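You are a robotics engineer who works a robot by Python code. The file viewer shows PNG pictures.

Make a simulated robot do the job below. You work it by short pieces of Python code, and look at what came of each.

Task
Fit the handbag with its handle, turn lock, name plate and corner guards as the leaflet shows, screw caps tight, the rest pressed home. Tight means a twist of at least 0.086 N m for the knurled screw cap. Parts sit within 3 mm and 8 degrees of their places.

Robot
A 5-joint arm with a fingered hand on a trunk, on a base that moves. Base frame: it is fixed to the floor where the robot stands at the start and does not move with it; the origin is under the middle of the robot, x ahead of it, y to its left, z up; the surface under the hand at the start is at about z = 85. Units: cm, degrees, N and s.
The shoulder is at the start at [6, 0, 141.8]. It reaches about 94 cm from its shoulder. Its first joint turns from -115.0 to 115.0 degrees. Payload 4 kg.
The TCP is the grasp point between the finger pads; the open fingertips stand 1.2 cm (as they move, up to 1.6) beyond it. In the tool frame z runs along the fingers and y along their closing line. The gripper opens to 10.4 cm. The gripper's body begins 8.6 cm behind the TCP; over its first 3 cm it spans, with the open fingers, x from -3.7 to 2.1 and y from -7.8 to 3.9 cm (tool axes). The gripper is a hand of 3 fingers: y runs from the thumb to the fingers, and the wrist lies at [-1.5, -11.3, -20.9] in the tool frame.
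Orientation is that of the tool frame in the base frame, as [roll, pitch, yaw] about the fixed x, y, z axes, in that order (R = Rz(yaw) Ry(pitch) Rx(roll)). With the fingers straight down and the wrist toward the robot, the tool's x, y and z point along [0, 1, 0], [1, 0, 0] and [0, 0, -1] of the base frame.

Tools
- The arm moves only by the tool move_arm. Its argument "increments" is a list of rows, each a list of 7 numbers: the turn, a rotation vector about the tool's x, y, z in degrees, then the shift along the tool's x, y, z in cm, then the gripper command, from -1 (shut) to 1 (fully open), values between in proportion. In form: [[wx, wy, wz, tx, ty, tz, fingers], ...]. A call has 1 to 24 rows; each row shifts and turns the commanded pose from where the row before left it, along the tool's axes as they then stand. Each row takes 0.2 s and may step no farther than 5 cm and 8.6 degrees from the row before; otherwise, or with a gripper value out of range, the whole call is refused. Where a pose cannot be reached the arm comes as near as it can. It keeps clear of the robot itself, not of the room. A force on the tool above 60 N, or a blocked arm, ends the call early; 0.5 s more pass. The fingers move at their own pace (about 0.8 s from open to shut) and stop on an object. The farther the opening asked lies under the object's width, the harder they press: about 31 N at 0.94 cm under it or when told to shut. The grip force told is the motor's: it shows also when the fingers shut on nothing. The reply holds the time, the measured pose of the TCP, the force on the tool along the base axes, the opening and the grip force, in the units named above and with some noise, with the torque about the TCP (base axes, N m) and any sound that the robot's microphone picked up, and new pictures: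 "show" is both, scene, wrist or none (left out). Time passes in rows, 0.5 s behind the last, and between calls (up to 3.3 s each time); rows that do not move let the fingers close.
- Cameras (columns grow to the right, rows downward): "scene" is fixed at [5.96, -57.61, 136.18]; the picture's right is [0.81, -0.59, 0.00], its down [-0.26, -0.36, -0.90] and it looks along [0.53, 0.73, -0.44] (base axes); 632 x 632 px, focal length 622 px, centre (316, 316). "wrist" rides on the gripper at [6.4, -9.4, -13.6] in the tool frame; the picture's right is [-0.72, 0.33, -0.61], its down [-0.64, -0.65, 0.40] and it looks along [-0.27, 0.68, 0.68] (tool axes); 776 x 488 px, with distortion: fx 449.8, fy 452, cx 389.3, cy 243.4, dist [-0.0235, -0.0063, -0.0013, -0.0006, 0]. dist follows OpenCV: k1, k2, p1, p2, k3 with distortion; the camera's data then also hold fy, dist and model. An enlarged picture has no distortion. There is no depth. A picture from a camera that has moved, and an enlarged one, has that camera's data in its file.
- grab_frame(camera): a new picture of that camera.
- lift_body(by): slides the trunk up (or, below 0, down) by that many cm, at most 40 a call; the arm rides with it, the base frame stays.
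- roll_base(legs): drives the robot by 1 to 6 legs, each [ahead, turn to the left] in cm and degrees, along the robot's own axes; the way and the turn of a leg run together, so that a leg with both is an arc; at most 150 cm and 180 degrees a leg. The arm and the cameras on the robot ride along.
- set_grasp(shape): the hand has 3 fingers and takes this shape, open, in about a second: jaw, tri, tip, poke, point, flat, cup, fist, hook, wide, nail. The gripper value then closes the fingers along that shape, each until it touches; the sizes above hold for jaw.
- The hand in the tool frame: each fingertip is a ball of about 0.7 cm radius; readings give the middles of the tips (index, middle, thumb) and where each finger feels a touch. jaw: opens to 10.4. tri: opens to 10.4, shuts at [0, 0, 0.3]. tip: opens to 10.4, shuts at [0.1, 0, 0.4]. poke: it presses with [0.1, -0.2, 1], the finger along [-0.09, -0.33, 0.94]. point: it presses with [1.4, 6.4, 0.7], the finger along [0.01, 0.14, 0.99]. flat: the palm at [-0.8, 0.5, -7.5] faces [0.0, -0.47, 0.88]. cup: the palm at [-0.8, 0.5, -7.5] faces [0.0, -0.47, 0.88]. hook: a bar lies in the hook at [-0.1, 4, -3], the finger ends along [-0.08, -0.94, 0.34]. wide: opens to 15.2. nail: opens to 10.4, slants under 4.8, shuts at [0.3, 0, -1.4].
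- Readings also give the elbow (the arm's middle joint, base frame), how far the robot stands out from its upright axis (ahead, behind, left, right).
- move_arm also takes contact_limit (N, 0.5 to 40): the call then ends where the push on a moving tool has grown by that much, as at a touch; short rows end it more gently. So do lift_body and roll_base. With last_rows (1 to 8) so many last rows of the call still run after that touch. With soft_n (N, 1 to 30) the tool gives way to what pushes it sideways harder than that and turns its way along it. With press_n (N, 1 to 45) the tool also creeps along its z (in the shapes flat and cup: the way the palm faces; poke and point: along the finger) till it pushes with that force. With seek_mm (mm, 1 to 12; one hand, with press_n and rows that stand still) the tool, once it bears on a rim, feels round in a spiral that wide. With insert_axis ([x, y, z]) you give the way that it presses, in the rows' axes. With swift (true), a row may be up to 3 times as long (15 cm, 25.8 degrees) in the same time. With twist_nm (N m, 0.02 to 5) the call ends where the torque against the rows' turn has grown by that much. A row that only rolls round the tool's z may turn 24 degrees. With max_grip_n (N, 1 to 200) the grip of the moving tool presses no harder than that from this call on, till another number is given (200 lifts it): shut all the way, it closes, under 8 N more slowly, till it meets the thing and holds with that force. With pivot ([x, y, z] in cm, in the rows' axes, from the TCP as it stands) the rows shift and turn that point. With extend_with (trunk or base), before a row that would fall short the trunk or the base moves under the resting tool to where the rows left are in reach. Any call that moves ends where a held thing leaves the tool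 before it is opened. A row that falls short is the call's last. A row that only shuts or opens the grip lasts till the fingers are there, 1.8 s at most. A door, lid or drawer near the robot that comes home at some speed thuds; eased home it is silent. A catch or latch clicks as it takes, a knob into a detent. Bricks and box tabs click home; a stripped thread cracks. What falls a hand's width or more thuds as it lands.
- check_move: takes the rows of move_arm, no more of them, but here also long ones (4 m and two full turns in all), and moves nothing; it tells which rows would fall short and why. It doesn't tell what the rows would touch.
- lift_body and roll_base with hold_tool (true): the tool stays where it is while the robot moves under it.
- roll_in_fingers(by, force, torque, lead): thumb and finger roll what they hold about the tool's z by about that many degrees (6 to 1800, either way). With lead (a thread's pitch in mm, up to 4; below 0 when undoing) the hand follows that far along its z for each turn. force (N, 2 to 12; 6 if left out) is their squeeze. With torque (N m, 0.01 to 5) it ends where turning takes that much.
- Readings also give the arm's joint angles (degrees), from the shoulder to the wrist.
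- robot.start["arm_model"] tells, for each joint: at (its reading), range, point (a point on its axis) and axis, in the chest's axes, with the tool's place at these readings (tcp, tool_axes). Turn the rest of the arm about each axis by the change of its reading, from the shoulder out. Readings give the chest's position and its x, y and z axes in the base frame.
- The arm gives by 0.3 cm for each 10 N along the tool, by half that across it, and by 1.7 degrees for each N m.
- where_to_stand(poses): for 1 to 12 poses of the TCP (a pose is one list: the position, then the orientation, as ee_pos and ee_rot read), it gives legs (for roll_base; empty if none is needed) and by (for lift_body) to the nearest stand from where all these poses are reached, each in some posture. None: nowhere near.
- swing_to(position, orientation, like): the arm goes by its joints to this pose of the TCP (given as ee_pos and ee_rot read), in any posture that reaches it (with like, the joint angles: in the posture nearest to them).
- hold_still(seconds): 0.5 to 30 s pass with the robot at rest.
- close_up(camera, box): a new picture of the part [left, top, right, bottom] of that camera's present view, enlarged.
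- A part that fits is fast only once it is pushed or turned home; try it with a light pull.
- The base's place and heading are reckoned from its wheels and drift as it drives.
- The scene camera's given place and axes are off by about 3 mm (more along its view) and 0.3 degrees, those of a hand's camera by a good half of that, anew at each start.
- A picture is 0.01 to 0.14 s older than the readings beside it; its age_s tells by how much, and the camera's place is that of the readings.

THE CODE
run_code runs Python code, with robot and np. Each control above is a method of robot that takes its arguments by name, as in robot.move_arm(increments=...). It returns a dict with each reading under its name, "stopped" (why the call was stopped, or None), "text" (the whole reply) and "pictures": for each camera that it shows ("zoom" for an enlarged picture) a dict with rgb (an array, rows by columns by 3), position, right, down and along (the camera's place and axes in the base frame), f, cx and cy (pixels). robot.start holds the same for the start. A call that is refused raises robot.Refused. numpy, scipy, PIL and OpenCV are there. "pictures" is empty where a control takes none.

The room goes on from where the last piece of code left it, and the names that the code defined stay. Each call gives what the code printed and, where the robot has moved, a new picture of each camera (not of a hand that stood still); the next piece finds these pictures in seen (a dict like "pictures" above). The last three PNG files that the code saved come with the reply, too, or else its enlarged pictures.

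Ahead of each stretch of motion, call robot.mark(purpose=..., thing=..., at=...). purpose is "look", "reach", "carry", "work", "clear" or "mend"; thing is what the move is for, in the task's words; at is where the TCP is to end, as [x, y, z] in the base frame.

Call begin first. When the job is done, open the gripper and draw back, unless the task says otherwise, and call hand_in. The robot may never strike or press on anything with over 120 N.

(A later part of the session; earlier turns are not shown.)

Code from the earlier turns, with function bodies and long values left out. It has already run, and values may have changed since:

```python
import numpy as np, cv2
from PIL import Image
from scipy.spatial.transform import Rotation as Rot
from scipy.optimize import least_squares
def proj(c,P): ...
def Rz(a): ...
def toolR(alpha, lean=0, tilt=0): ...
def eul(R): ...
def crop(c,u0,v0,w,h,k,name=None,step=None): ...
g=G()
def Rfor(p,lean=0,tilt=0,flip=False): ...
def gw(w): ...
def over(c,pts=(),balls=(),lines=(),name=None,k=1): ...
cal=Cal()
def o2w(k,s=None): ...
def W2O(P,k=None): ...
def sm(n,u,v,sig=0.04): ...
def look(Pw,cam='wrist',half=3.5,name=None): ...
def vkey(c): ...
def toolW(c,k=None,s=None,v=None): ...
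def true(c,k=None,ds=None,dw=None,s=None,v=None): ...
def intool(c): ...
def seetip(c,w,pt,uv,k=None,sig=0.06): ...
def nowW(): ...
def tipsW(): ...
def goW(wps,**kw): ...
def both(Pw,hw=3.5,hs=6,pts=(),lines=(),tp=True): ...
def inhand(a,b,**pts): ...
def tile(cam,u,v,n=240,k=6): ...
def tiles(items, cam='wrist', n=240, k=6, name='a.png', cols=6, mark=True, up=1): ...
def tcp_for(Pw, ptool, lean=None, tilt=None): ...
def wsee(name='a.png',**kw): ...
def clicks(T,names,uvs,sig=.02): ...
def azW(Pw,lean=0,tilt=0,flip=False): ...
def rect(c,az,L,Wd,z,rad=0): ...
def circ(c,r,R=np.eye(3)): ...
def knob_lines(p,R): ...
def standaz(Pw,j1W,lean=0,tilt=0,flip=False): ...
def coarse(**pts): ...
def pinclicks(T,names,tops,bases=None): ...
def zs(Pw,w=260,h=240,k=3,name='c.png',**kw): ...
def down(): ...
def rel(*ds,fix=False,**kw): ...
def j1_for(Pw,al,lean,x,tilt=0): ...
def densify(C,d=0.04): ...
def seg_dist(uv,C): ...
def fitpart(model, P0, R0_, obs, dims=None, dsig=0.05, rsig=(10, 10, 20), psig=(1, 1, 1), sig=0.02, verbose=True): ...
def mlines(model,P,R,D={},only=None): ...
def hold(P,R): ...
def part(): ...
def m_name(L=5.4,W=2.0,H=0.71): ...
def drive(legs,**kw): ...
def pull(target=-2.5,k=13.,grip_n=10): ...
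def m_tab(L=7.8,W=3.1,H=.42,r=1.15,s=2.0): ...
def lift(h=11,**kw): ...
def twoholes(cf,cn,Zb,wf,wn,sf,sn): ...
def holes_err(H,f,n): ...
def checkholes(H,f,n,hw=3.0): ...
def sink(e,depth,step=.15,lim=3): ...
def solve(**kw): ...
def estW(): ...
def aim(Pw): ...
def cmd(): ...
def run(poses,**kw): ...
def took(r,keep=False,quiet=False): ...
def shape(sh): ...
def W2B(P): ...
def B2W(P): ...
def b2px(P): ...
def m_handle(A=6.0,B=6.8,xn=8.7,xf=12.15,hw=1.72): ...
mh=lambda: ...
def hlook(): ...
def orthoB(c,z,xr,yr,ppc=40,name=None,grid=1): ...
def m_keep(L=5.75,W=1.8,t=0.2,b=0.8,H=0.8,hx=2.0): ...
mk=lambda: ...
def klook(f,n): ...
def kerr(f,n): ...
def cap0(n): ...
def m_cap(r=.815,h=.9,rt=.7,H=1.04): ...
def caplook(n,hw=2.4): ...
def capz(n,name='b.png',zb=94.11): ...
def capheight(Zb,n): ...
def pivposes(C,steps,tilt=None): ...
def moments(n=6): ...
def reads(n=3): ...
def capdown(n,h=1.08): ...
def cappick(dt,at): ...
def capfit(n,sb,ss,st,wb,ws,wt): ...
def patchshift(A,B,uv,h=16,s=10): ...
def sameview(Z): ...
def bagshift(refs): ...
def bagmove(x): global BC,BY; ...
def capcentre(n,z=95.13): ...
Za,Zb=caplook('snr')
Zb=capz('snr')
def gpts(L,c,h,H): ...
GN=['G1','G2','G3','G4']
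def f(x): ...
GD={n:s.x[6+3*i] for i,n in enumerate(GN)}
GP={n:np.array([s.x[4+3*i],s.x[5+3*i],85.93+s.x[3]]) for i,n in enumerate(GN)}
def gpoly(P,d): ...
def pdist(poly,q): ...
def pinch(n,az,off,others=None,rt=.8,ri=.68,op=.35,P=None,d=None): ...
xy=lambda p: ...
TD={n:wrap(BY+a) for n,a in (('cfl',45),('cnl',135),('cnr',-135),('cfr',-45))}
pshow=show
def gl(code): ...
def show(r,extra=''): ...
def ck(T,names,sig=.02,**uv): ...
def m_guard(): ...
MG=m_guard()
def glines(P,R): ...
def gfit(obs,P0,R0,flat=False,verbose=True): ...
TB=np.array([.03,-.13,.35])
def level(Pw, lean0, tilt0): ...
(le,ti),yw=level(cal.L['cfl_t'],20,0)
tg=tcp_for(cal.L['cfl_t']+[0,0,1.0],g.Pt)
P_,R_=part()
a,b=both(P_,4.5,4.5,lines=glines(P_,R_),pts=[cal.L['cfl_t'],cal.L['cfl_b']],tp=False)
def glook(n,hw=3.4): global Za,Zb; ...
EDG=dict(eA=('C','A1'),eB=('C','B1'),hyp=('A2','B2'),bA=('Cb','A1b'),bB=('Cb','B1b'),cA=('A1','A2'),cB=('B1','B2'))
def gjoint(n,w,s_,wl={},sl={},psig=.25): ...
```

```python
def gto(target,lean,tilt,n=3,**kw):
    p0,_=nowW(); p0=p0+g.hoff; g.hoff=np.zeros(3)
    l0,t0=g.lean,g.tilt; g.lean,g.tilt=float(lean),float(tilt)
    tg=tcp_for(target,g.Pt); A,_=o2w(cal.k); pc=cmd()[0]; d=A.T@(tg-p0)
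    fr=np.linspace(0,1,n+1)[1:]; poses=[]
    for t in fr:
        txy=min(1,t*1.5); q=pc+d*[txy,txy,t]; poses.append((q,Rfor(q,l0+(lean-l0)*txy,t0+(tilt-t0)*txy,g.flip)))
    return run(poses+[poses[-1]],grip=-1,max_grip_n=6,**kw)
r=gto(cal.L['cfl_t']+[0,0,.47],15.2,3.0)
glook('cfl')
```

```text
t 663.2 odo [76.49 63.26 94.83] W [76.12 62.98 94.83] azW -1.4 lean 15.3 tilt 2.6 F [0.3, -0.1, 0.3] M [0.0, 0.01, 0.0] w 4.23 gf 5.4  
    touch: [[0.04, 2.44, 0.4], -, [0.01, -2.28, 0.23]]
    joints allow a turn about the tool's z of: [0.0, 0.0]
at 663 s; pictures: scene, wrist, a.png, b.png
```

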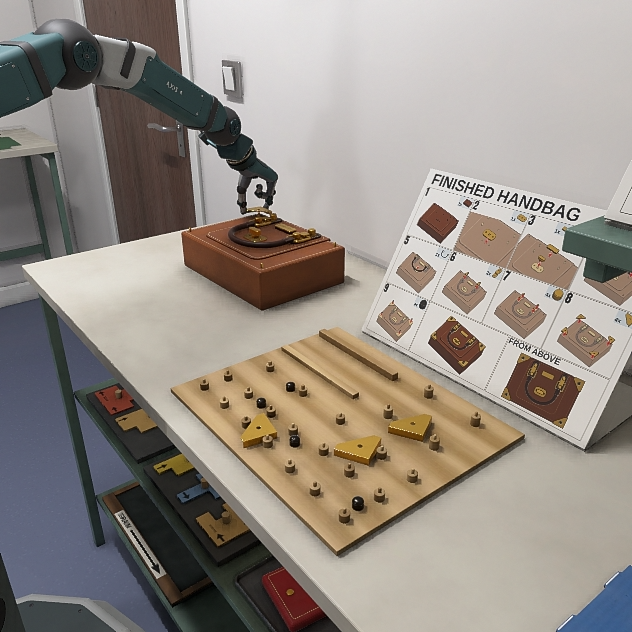

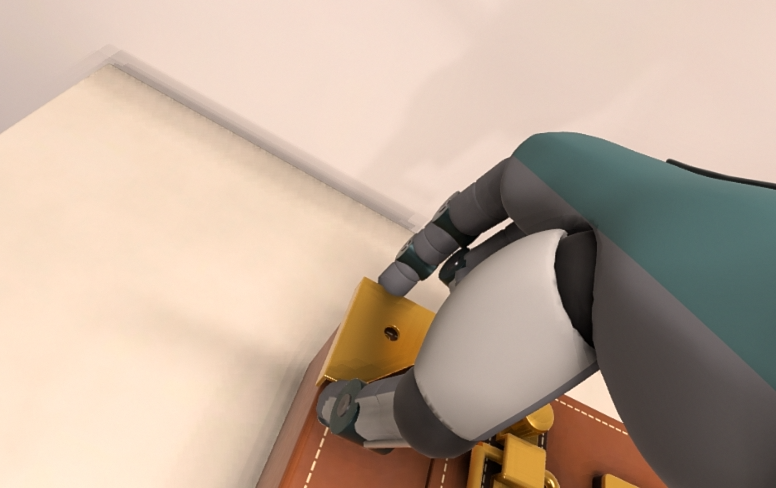

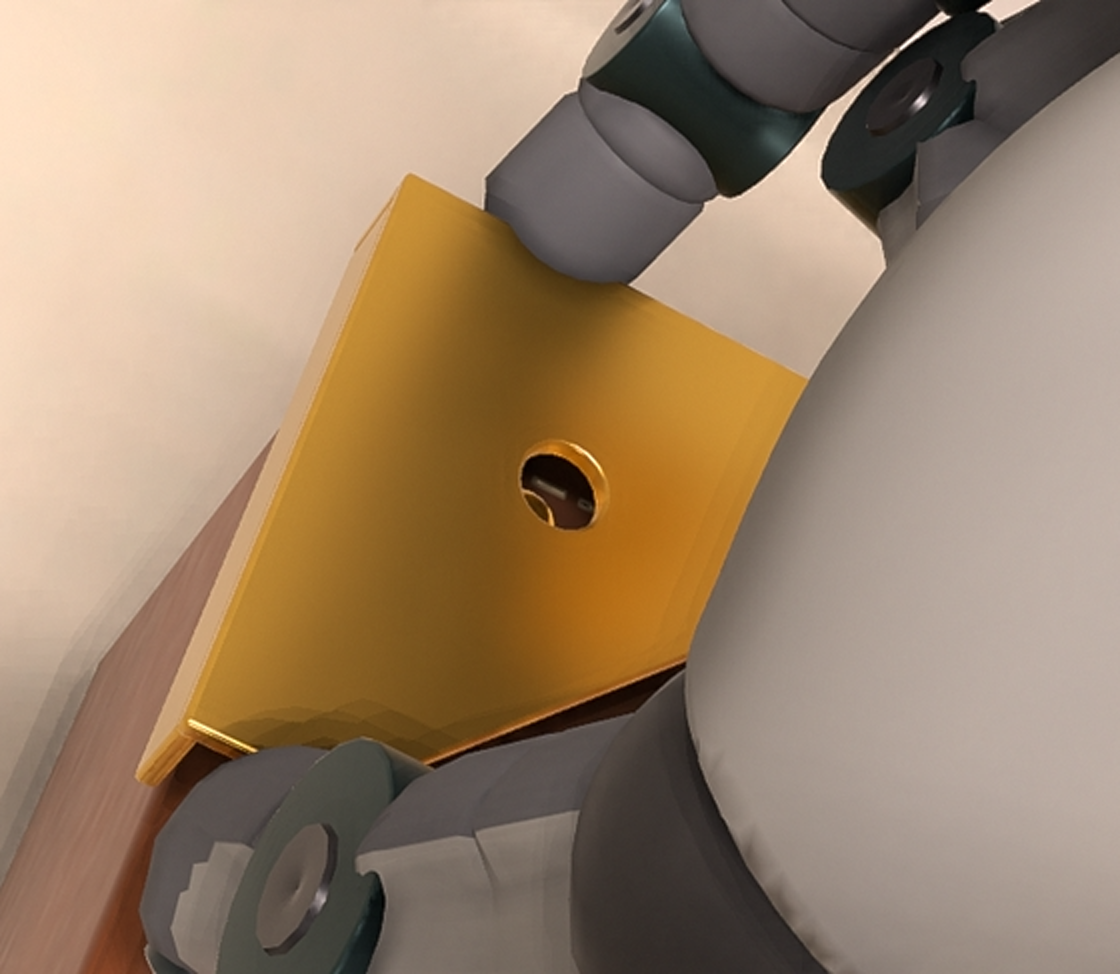

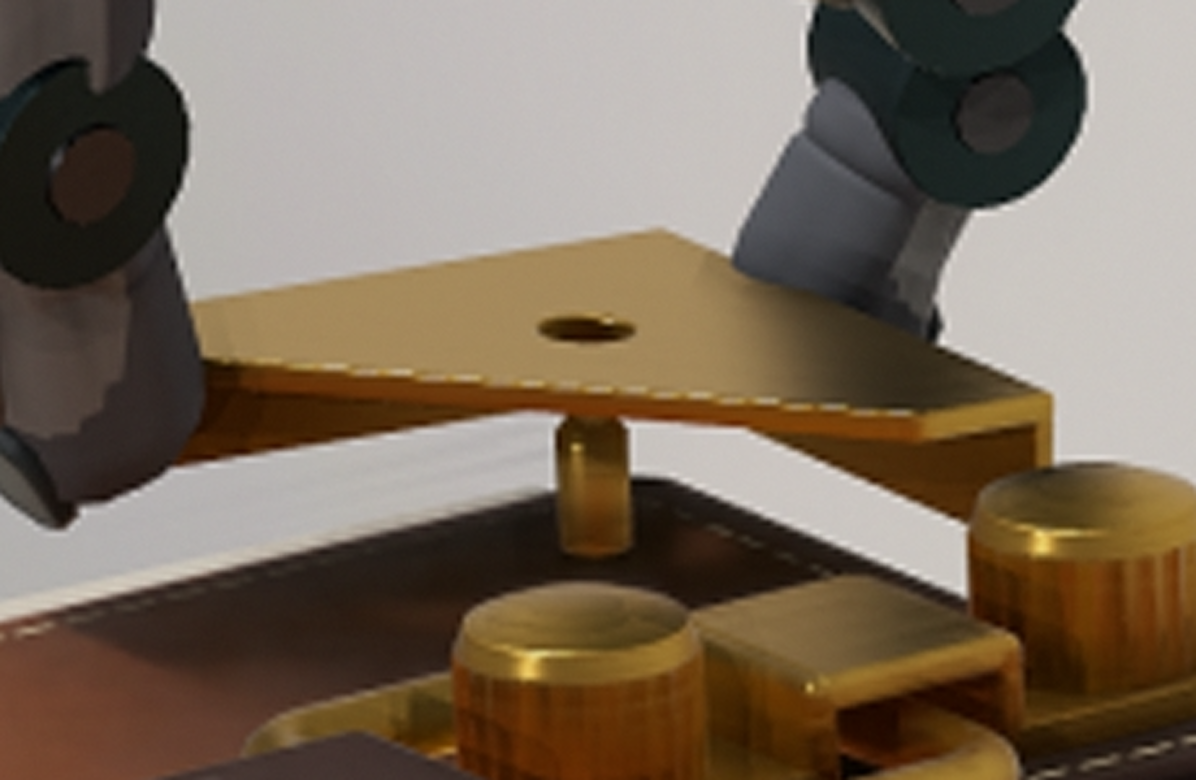

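```python
Pg,Rg,e=gjoint('cfl',dict(C=(411,172),Cb=(354,247),A1=(187,720),A1b=(134,779),O=(565,484),eB=[(806,379),(480,208)],hyp=[(686,656),(428,759)]),
   dict(C=(663,228),B1=(1053,393),B2=(918,414),O=(587,328),eA=[(190,304)],hyp=[(210,360)],bA=[(180,465),(530,411)],bB=[(750,429),(968,521)]),
   wl=dict(cfl_t=(526,517)),sl=dict(cfl_t=(591,413)))
print(level(cal.L['cfl_t'],18,0))
```

```text
guard [76.301 62.245 94.633] rpy [ 2.7  2.3 47.7] want yaw 48.3 rms 0.017 max 0.047 sd [0.02 0.03 0.02 0.25 0.24 0.2 ] hand off [-0.11 -0.02 -0.09] in hand [-0.57  0.41 -0.2 ]
 to pin [-0.002  0.029 -0.588]
(array([15.123, -1.024]), np.float64(48.858259305277066))
at 663 s; pictures: a.png, b.png
```

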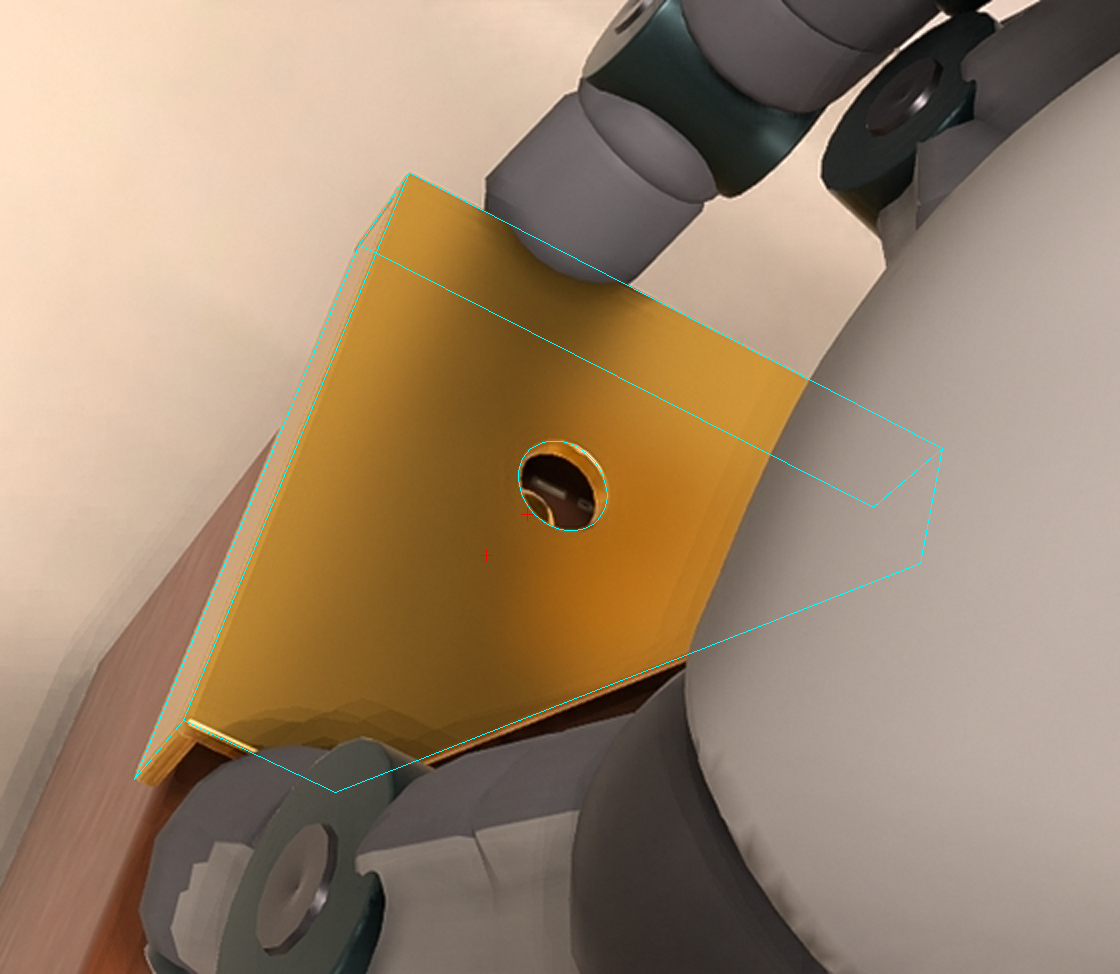

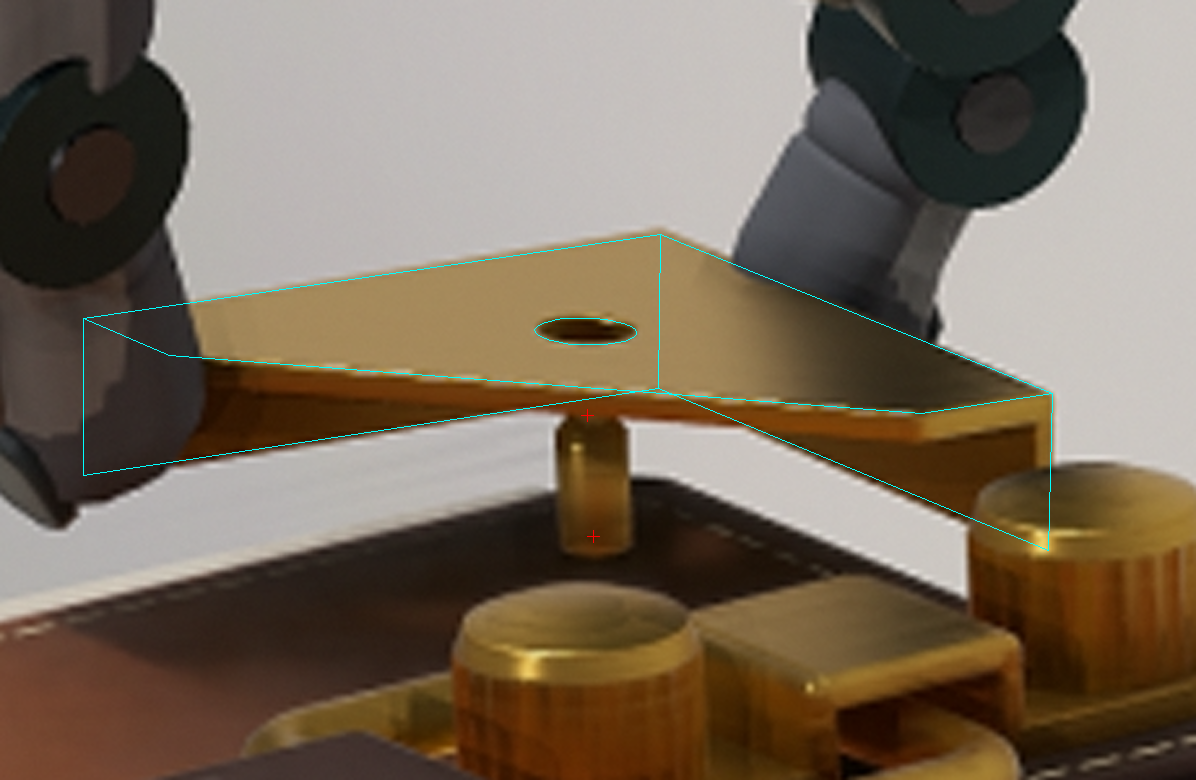

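```python
r=rel([e[0],e[1]+.02,-.2],*[[0,0,-.15]]*7,grip=-1,max_grip_n=6,contact_limit=2)
glook('cfl')
```

```text
t 664.9 odo [76.46 63.3  94.03] W [76.09 63.02 94.03] azW -1.3 lean 15.4 tilt 2.6 F [1.2, -0.4, 1.4] M [-0.02, -0.03, 0.01] w 4.01 gf 6.2 STOP: stopped in row 6: the force on the tool changed by as much as was asked; the commanded pose now lies on the row's line, as far along as the tool got 
    touch: [[0.08, 2.42, 0.46], -, [-0.02, -2.38, 0.39]]
    joints allow a turn about the tool's z of: [0.0, 0.0]
    stopped in row 6: the force on the tool changed by as much as was asked; the commanded pose now lies on the row's line, as far along as the tool got
at 665 s; pictures: scene, wrist, a.png, b.png
```

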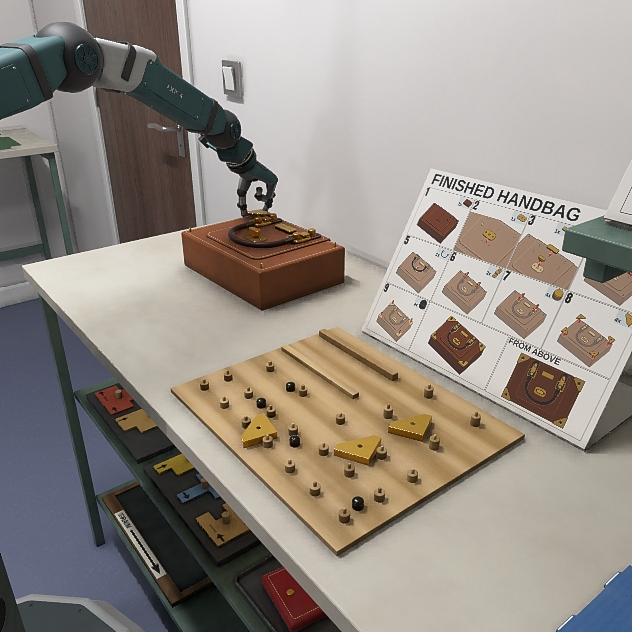

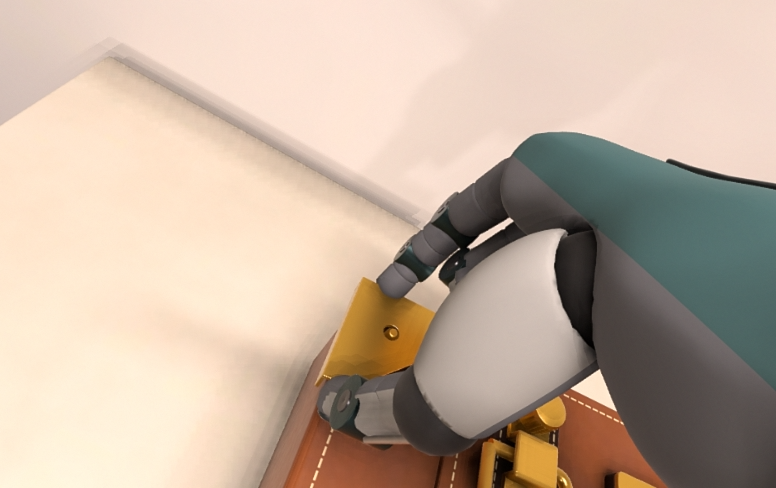

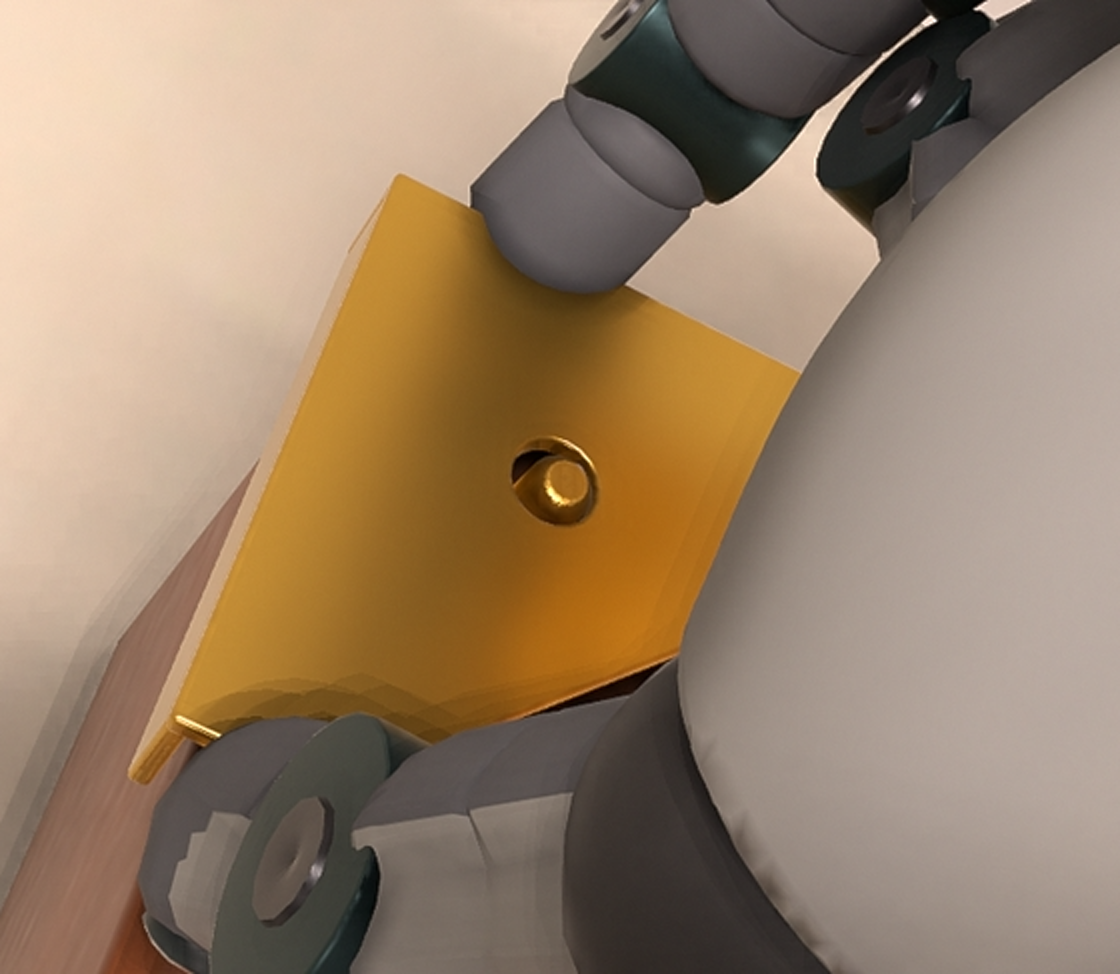

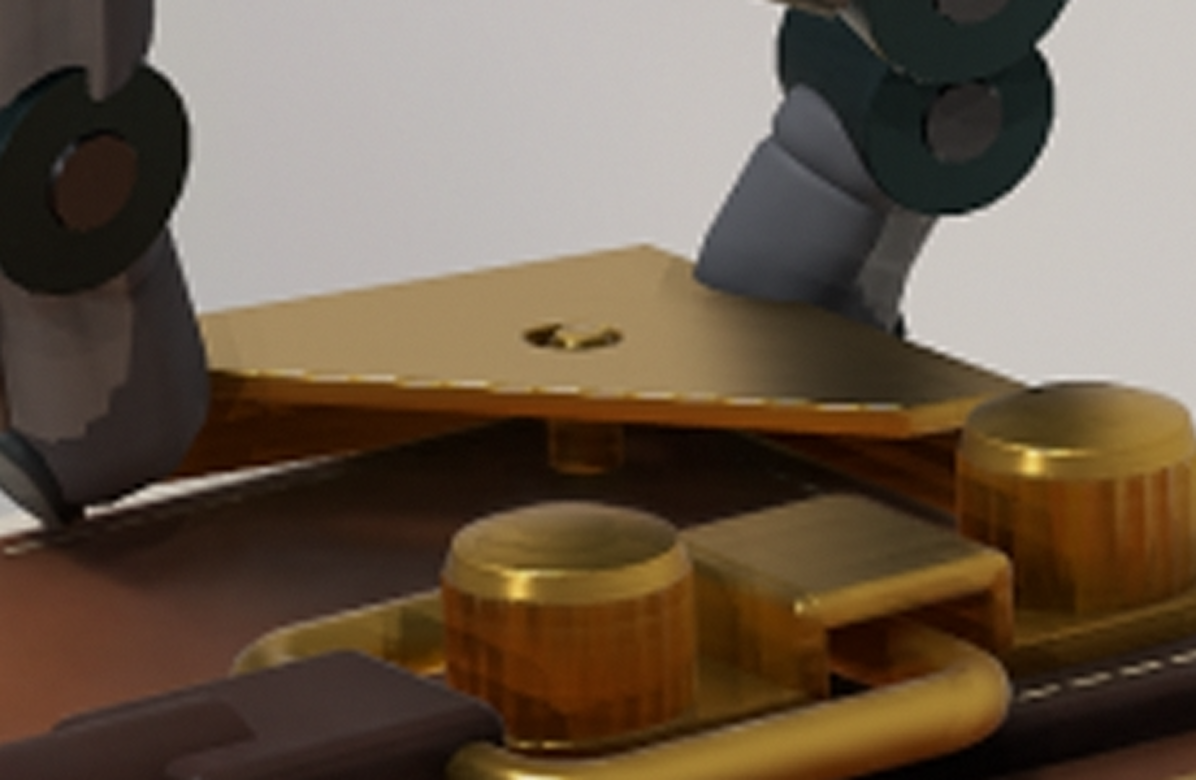

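```python
robot.mark(purpose="clear",thing="corner guard",at=[76.5,63.3,95.0])
r=rel([0,0,0],[0,0,.05],[0,0,.25],[0,0,.5],grip=gw(5.3),max_grip_n=6)
Zs=zs(cal.L['cfl_b'],w=460,h=300,k=2.6,name='b.png',lines=glines(cal.L['cfl_b']+[0,0,.16],Rz(TD['cfl'])))
Za=look(cal.L['cfl_b'],'wrist',4.2); over(true(Za),lines=glines(cal.L['cfl_b']+[0,0,.16],Rz(TD['cfl'])),name='a.png',k=1.6)
```

```text
t 666.7 odo [76.41 63.23 94.89] W [76.04 62.95 94.89] azW -1.3 lean 15.4 tilt 2.6 F [0.2, -0.2, -0.5] M [-0.05, -0.01, 0.0] w 5.36 gf 0.1  
    joints allow a turn about the tool's z of: [0.0, 0.0]
at 667 s; pictures: scene, wrist, b.png, a.png
```

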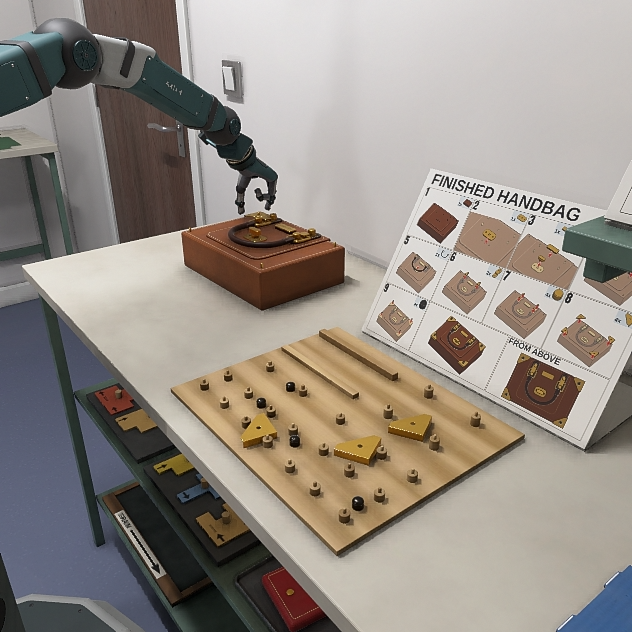

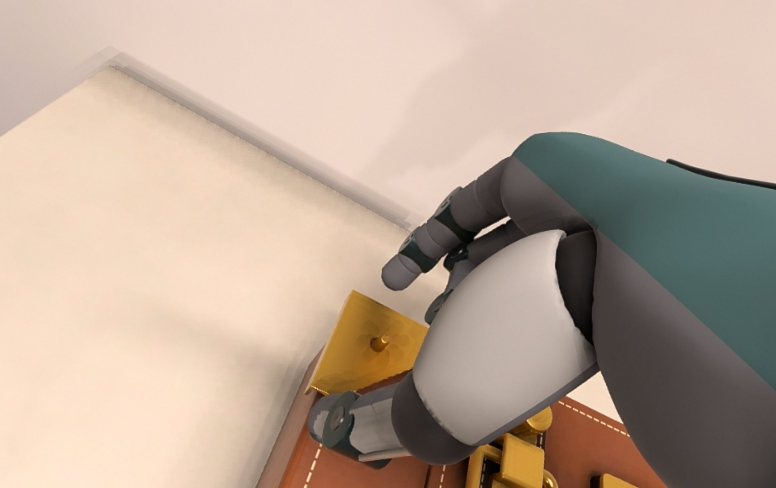

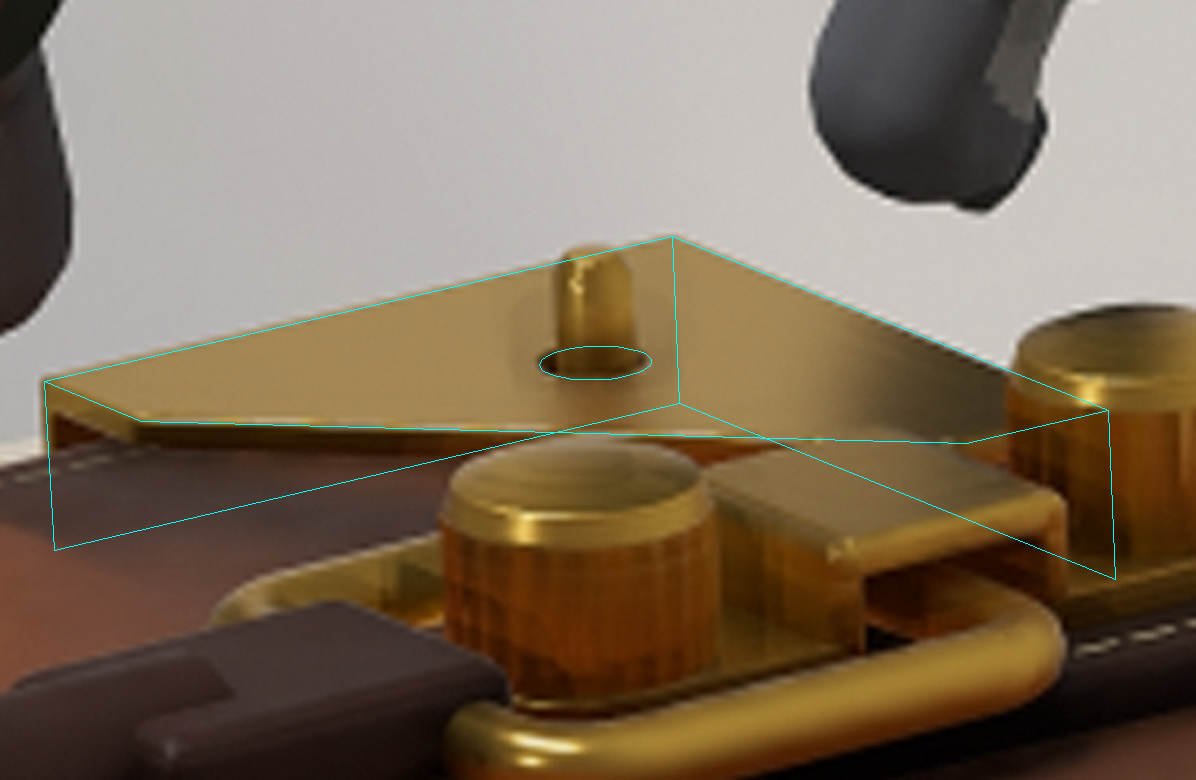

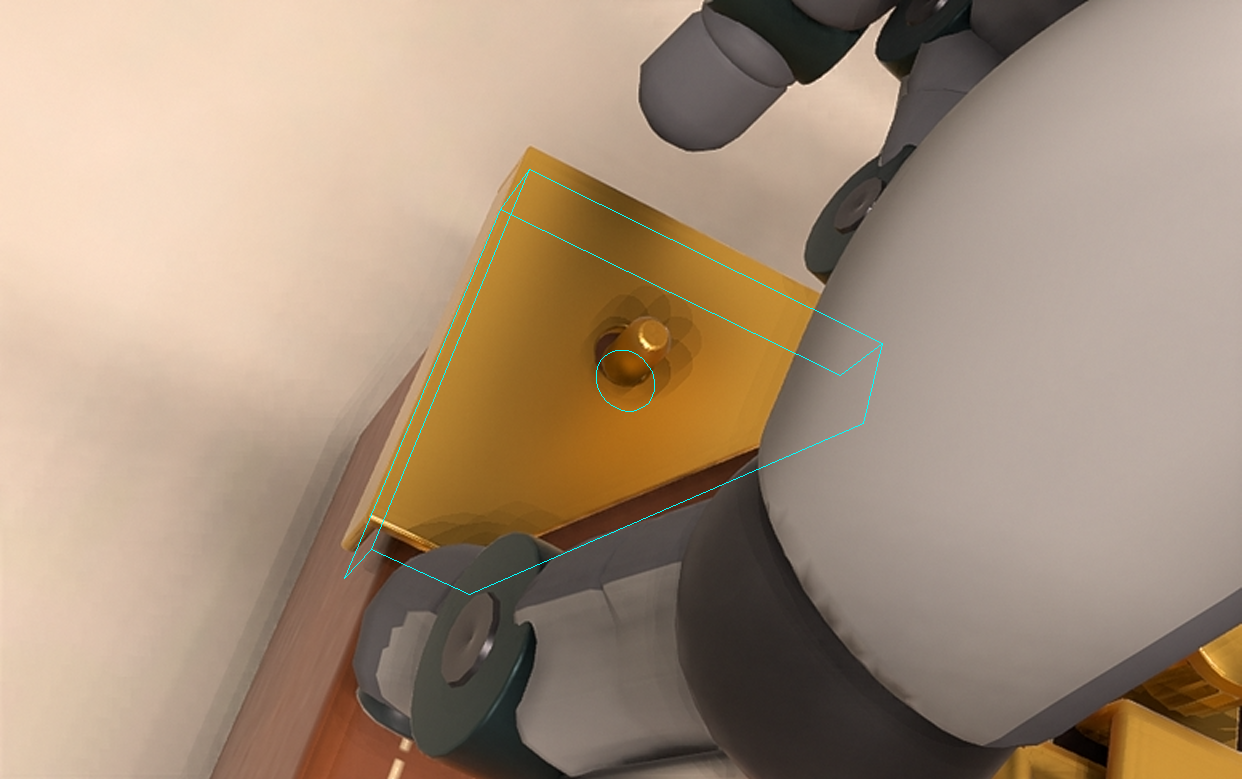

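```python
GN.remove('G2')
g.lean=3.0; g.tilt=0.
az=azW(np.array([55.0,-10.5,87.3]),g.lean,0)
for off in (-.2,-.1,0,.1): pr=pshow('G4',az,off,op=.3)
pr=pshow('G4',az,-.1,op=.3)
tg=tcp_for(np.r_[pr['mid'],88.7],TB); print(tg)
robot.mark(purpose="reach",thing="corner guard",at=[float(v) for v in W2O(tg-[0,0,1.9])])
r=goW([(np.array([75,61,99.5]),15,2),(np.array([66,30,99.]),10,0),(np.array([57,-2,95.]),4,0),(tg+[0,.3,2.5],3,0),(tg,3,0)],grip=gw(5.4))
tw=tipsW(); print(r['fingertips'],tw)
names=['p_knob','pm','p_far','pn','G4','p3']; T=tiles(names)
```

```text
az -47.2 rho -58.0 off -0.20 idx legA 0.41 th clipB 0.53 ang 17 17 com 0.16 w 4.79 cl 1.26 pn 1.66 p_knob [ 54.609 -10.595]
  az -47.2 rho -58.0 off -0.10 idx legA 0.43 th clipB 0.43 ang 17 17 com 0.06 w 4.79 cl 1.36 pn 1.56 p_knob [ 54.698 -10.544]
  az -47.2 rho -58.0 off 0.00 idx legA 0.46 th clipB 0.33 ang 17 17 com -0.04 w 4.79 cl 1.46 pn 1.46 p_knob [ 54.787 -10.493]
  az -47.2 rho -58.0 off 0.10 idx legA 0.48 th clipB 0.23 ang 17 17 com -0.14 w 4.79 cl 1.56 pn 1.35 p_knob [ 54.876 -10.442]
  az -47.2 rho -58.0 off -0.10 idx legA 0.43 th clipB 0.43 ang 17 17 com 0.06 w 4.79 cl 1.36 pn 1.56 p_knob [ 54.698 -10.544]
[ 54.75  -10.673  89.048]
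t 672.6 odo [55.42 -8.85 91.96] W [55.09 -9.14 91.96] azW -46.4 lean 3.1 tilt -0.2 F [0.5, 0.0, 0.3] M [-0.01, 0.02, -0.02] w 5.34 gf 0.1  
    joints allow a turn about the tool's z of: [0.0, 0.0]
t 673.5 odo [ 55.01 -10.51  89.09] W [ 54.68 -10.8   89.09] azW -47.5 lean 3.0 tilt -0.2 F [0.3, 0.3, 0.7] M [0.02, 0.03, 0.0] w 5.34 gf 0.1  
    joints allow a turn about the tool's z of: [0.0, 0.0]
[[0.05, 3.27, 0.33], [-0.85, -0.37, -4.66], [0.02, -3.45, 0.31]] [[ 56.953 -13.08   88.79 ]
 [ 53.637 -11.155  93.715]
 [ 52.395  -8.143  88.783]]
at 674 s; pictures: scene, wrist, a.png
```

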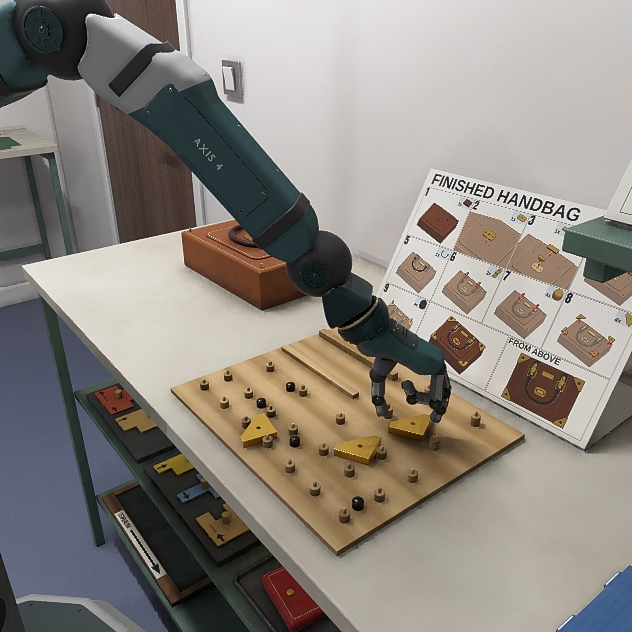

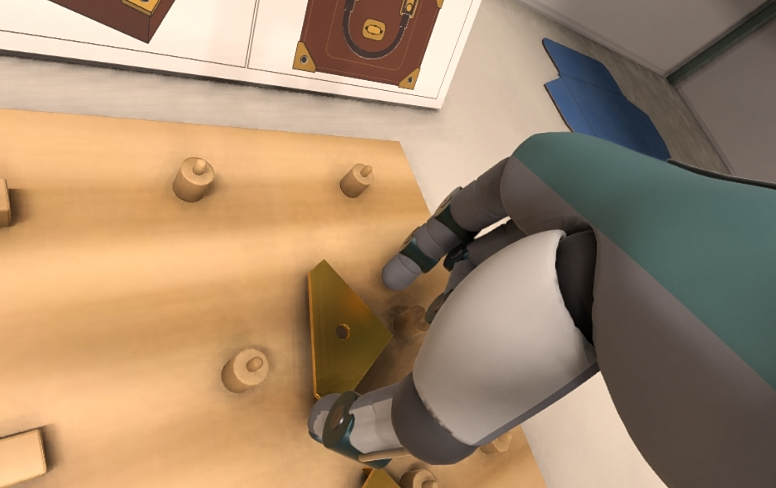

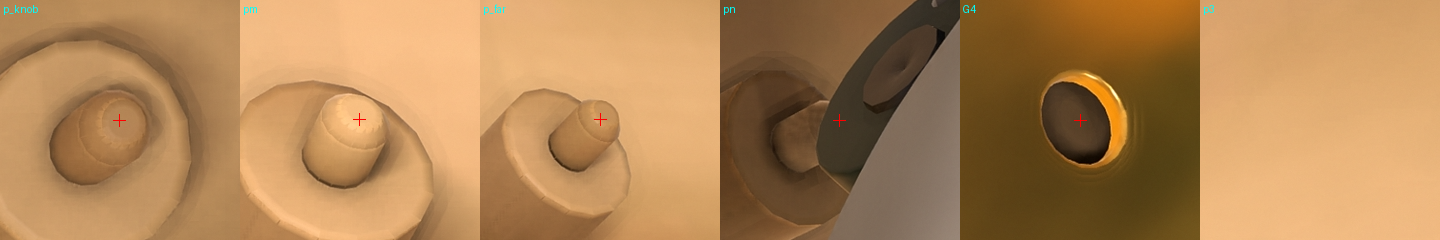

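```python
ck(T,names,p_knob=(122,118),pm=(358,114),p_far=(602,115),G4=(1085,119))
rms=solve(only=cal.k); print(nowW()[0])
tw=tipsW(); mid=(tw[0]+tw[2])/2; d=np.r_[pr['mid'],86.7]-mid; print(d)
assert np.linalg.norm(d[:2])<.3
def gdown(d,extra=0.):
    z=d[2]-extra
    return rel([d[0]*.7,d[1]*.7,-.4],[d[0]*.3,d[1]*.3,(z+1.0)*.55],[0,0,(z+1.0)*.45],[0,0,-.2],[0,0,-.15],[0,0,-.13],[0,0,-.12],contact_limit=1.5)
r=gdown(d,.05)
tw=tipsW(); print(r['fingertips'],tw)
a,b=both(GP['G4']+[0,0,.3],4.2,5,lines=sum([glines(GP[n],Rz(GD[n])) for n in GN],[]),pts=[np.r_[pr['qi'],86.8],np.r_[pr['qt'],86.8]])
```

```text
rms cm 0.041 worst [(('ph', 17, 'W'), [-0.17, 0.03]), (('pd', 17, 'W'), [-0.1, 0.01]), (('pn', 17, 'W'), [0.06, -0.07])]
stand 17 [-0.351 -0.325  0.033] view [ 0.031  0.007 -0.102  0.    -0.01  -0.029]
[ 54.693 -10.729  89.041]
[ 0.027  0.085 -2.023]
t 675.2 odo [ 55.14 -10.48  87.03] W [ 54.81 -10.77  87.03] azW -47.5 lean 3.0 tilt -0.1 F [-1.4, 0.1, -0.1] M [0.0, -0.02, -0.04] w 5.34 gf 0.0  
    joints allow a turn about the tool's z of: [0.0, 0.0]
[[0.05, 3.27, 0.33], [-0.85, -0.37, -4.66], [0.02, -3.45, 0.31]] [[ 56.992 -13.027  86.64 ]
 [ 53.679 -11.12   91.574]
 [ 52.427  -8.095  86.652]]
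at 675 s; pictures: scene, wrist, a.png, b.png
```

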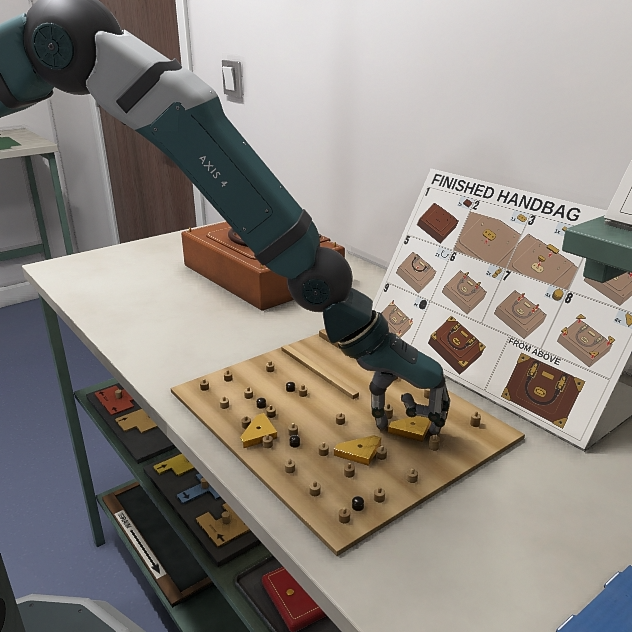

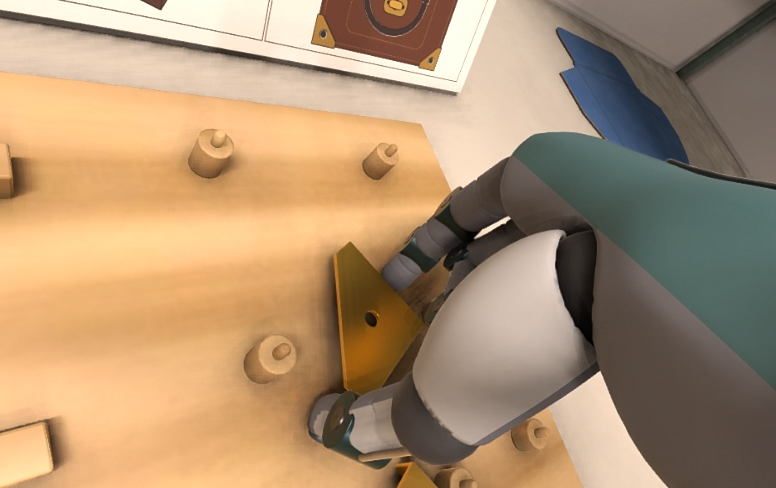

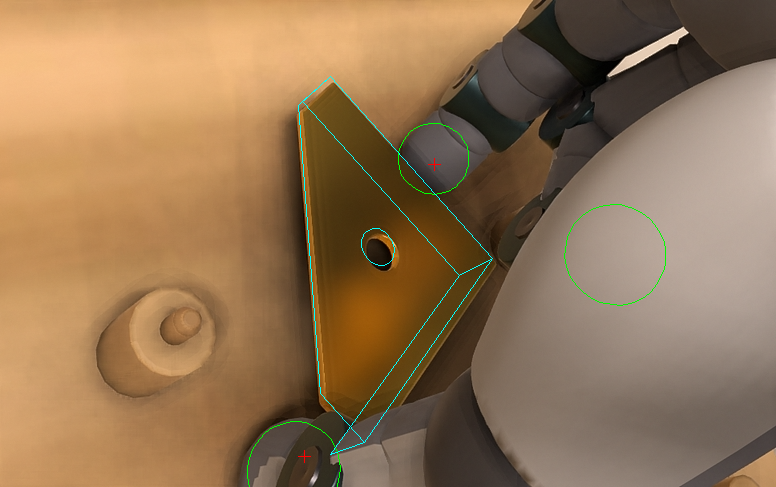

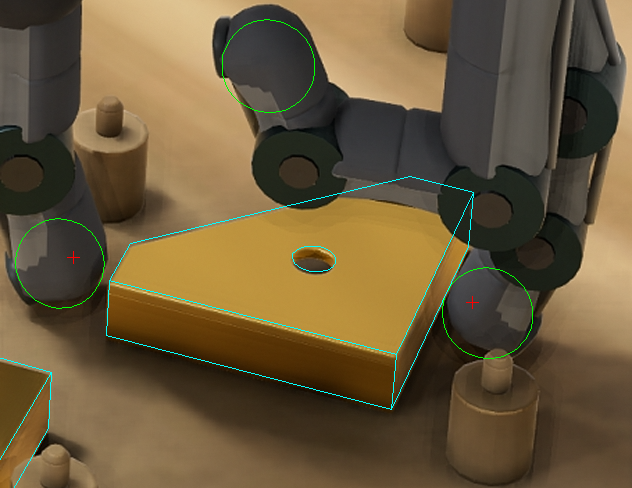

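```python
r=rel([0,0,.08],[0,0,0],[0,0,0],[0,0,0],grip=-1,max_grip_n=6)
print(r['fingertips'])
assert r['gripper_width']>4.1 and abs(r['force'][2])<2
hold(GP['G4']+[0,0,0],Rz(GD['G4']))
robot.mark(purpose="carry",thing="corner guard",at=[77.5,36,95.2])
r=rel([0,0,.25],[0,0,.5],[0,0,.8],[0,0,.7],grip=-1,max_grip_n=6); print(r['fingertips'])
glook('cfr')
```

```text
t 676.9 odo [ 55.13 -10.49  87.02] W [ 54.8  -10.78  87.02] azW -47.5 lean 3.0 tilt -0.1 F [0.1, -0.1, 0.1] M [0.0, -0.01, -0.03] w 4.35 gf 5.8  
    mean force: [-0.04, 0.07, -0.17]
    touch: [[0.12, 2.41, 0.35], -, [-0.08, -2.39, 0.27]]
    joints allow a turn about the tool's z of: [0.0, 0.0]
[[-0.07, 2.84, 0.42], [-0.86, -0.38, -5.73], [0.01, -3.01, 0.13]]
in hand [0.474 0.502 0.048] part rpy now [   0.       0.    -105.136] tool az -47.5
t 678.2 odo [ 55.08 -10.5   89.36] W [ 54.75 -10.79  89.36] azW -47.5 lean 3.0 tilt -0.2 F [0.2, -0.1, -0.4] M [-0.01, 0.04, -0.03] w 4.35 gf 5.6  
    touch: [[0.08, 2.32, 0.39], -, [-0.09, -2.42, 0.37]]
    joints allow a turn about the tool's z of: [0.0, 0.0]
[[-0.07, 2.84, 0.42], [-0.86, -0.28, -5.9], [0.01, -3.01, 0.13]]
at 678 s; pictures: scene, wrist, a.png, b.png
```

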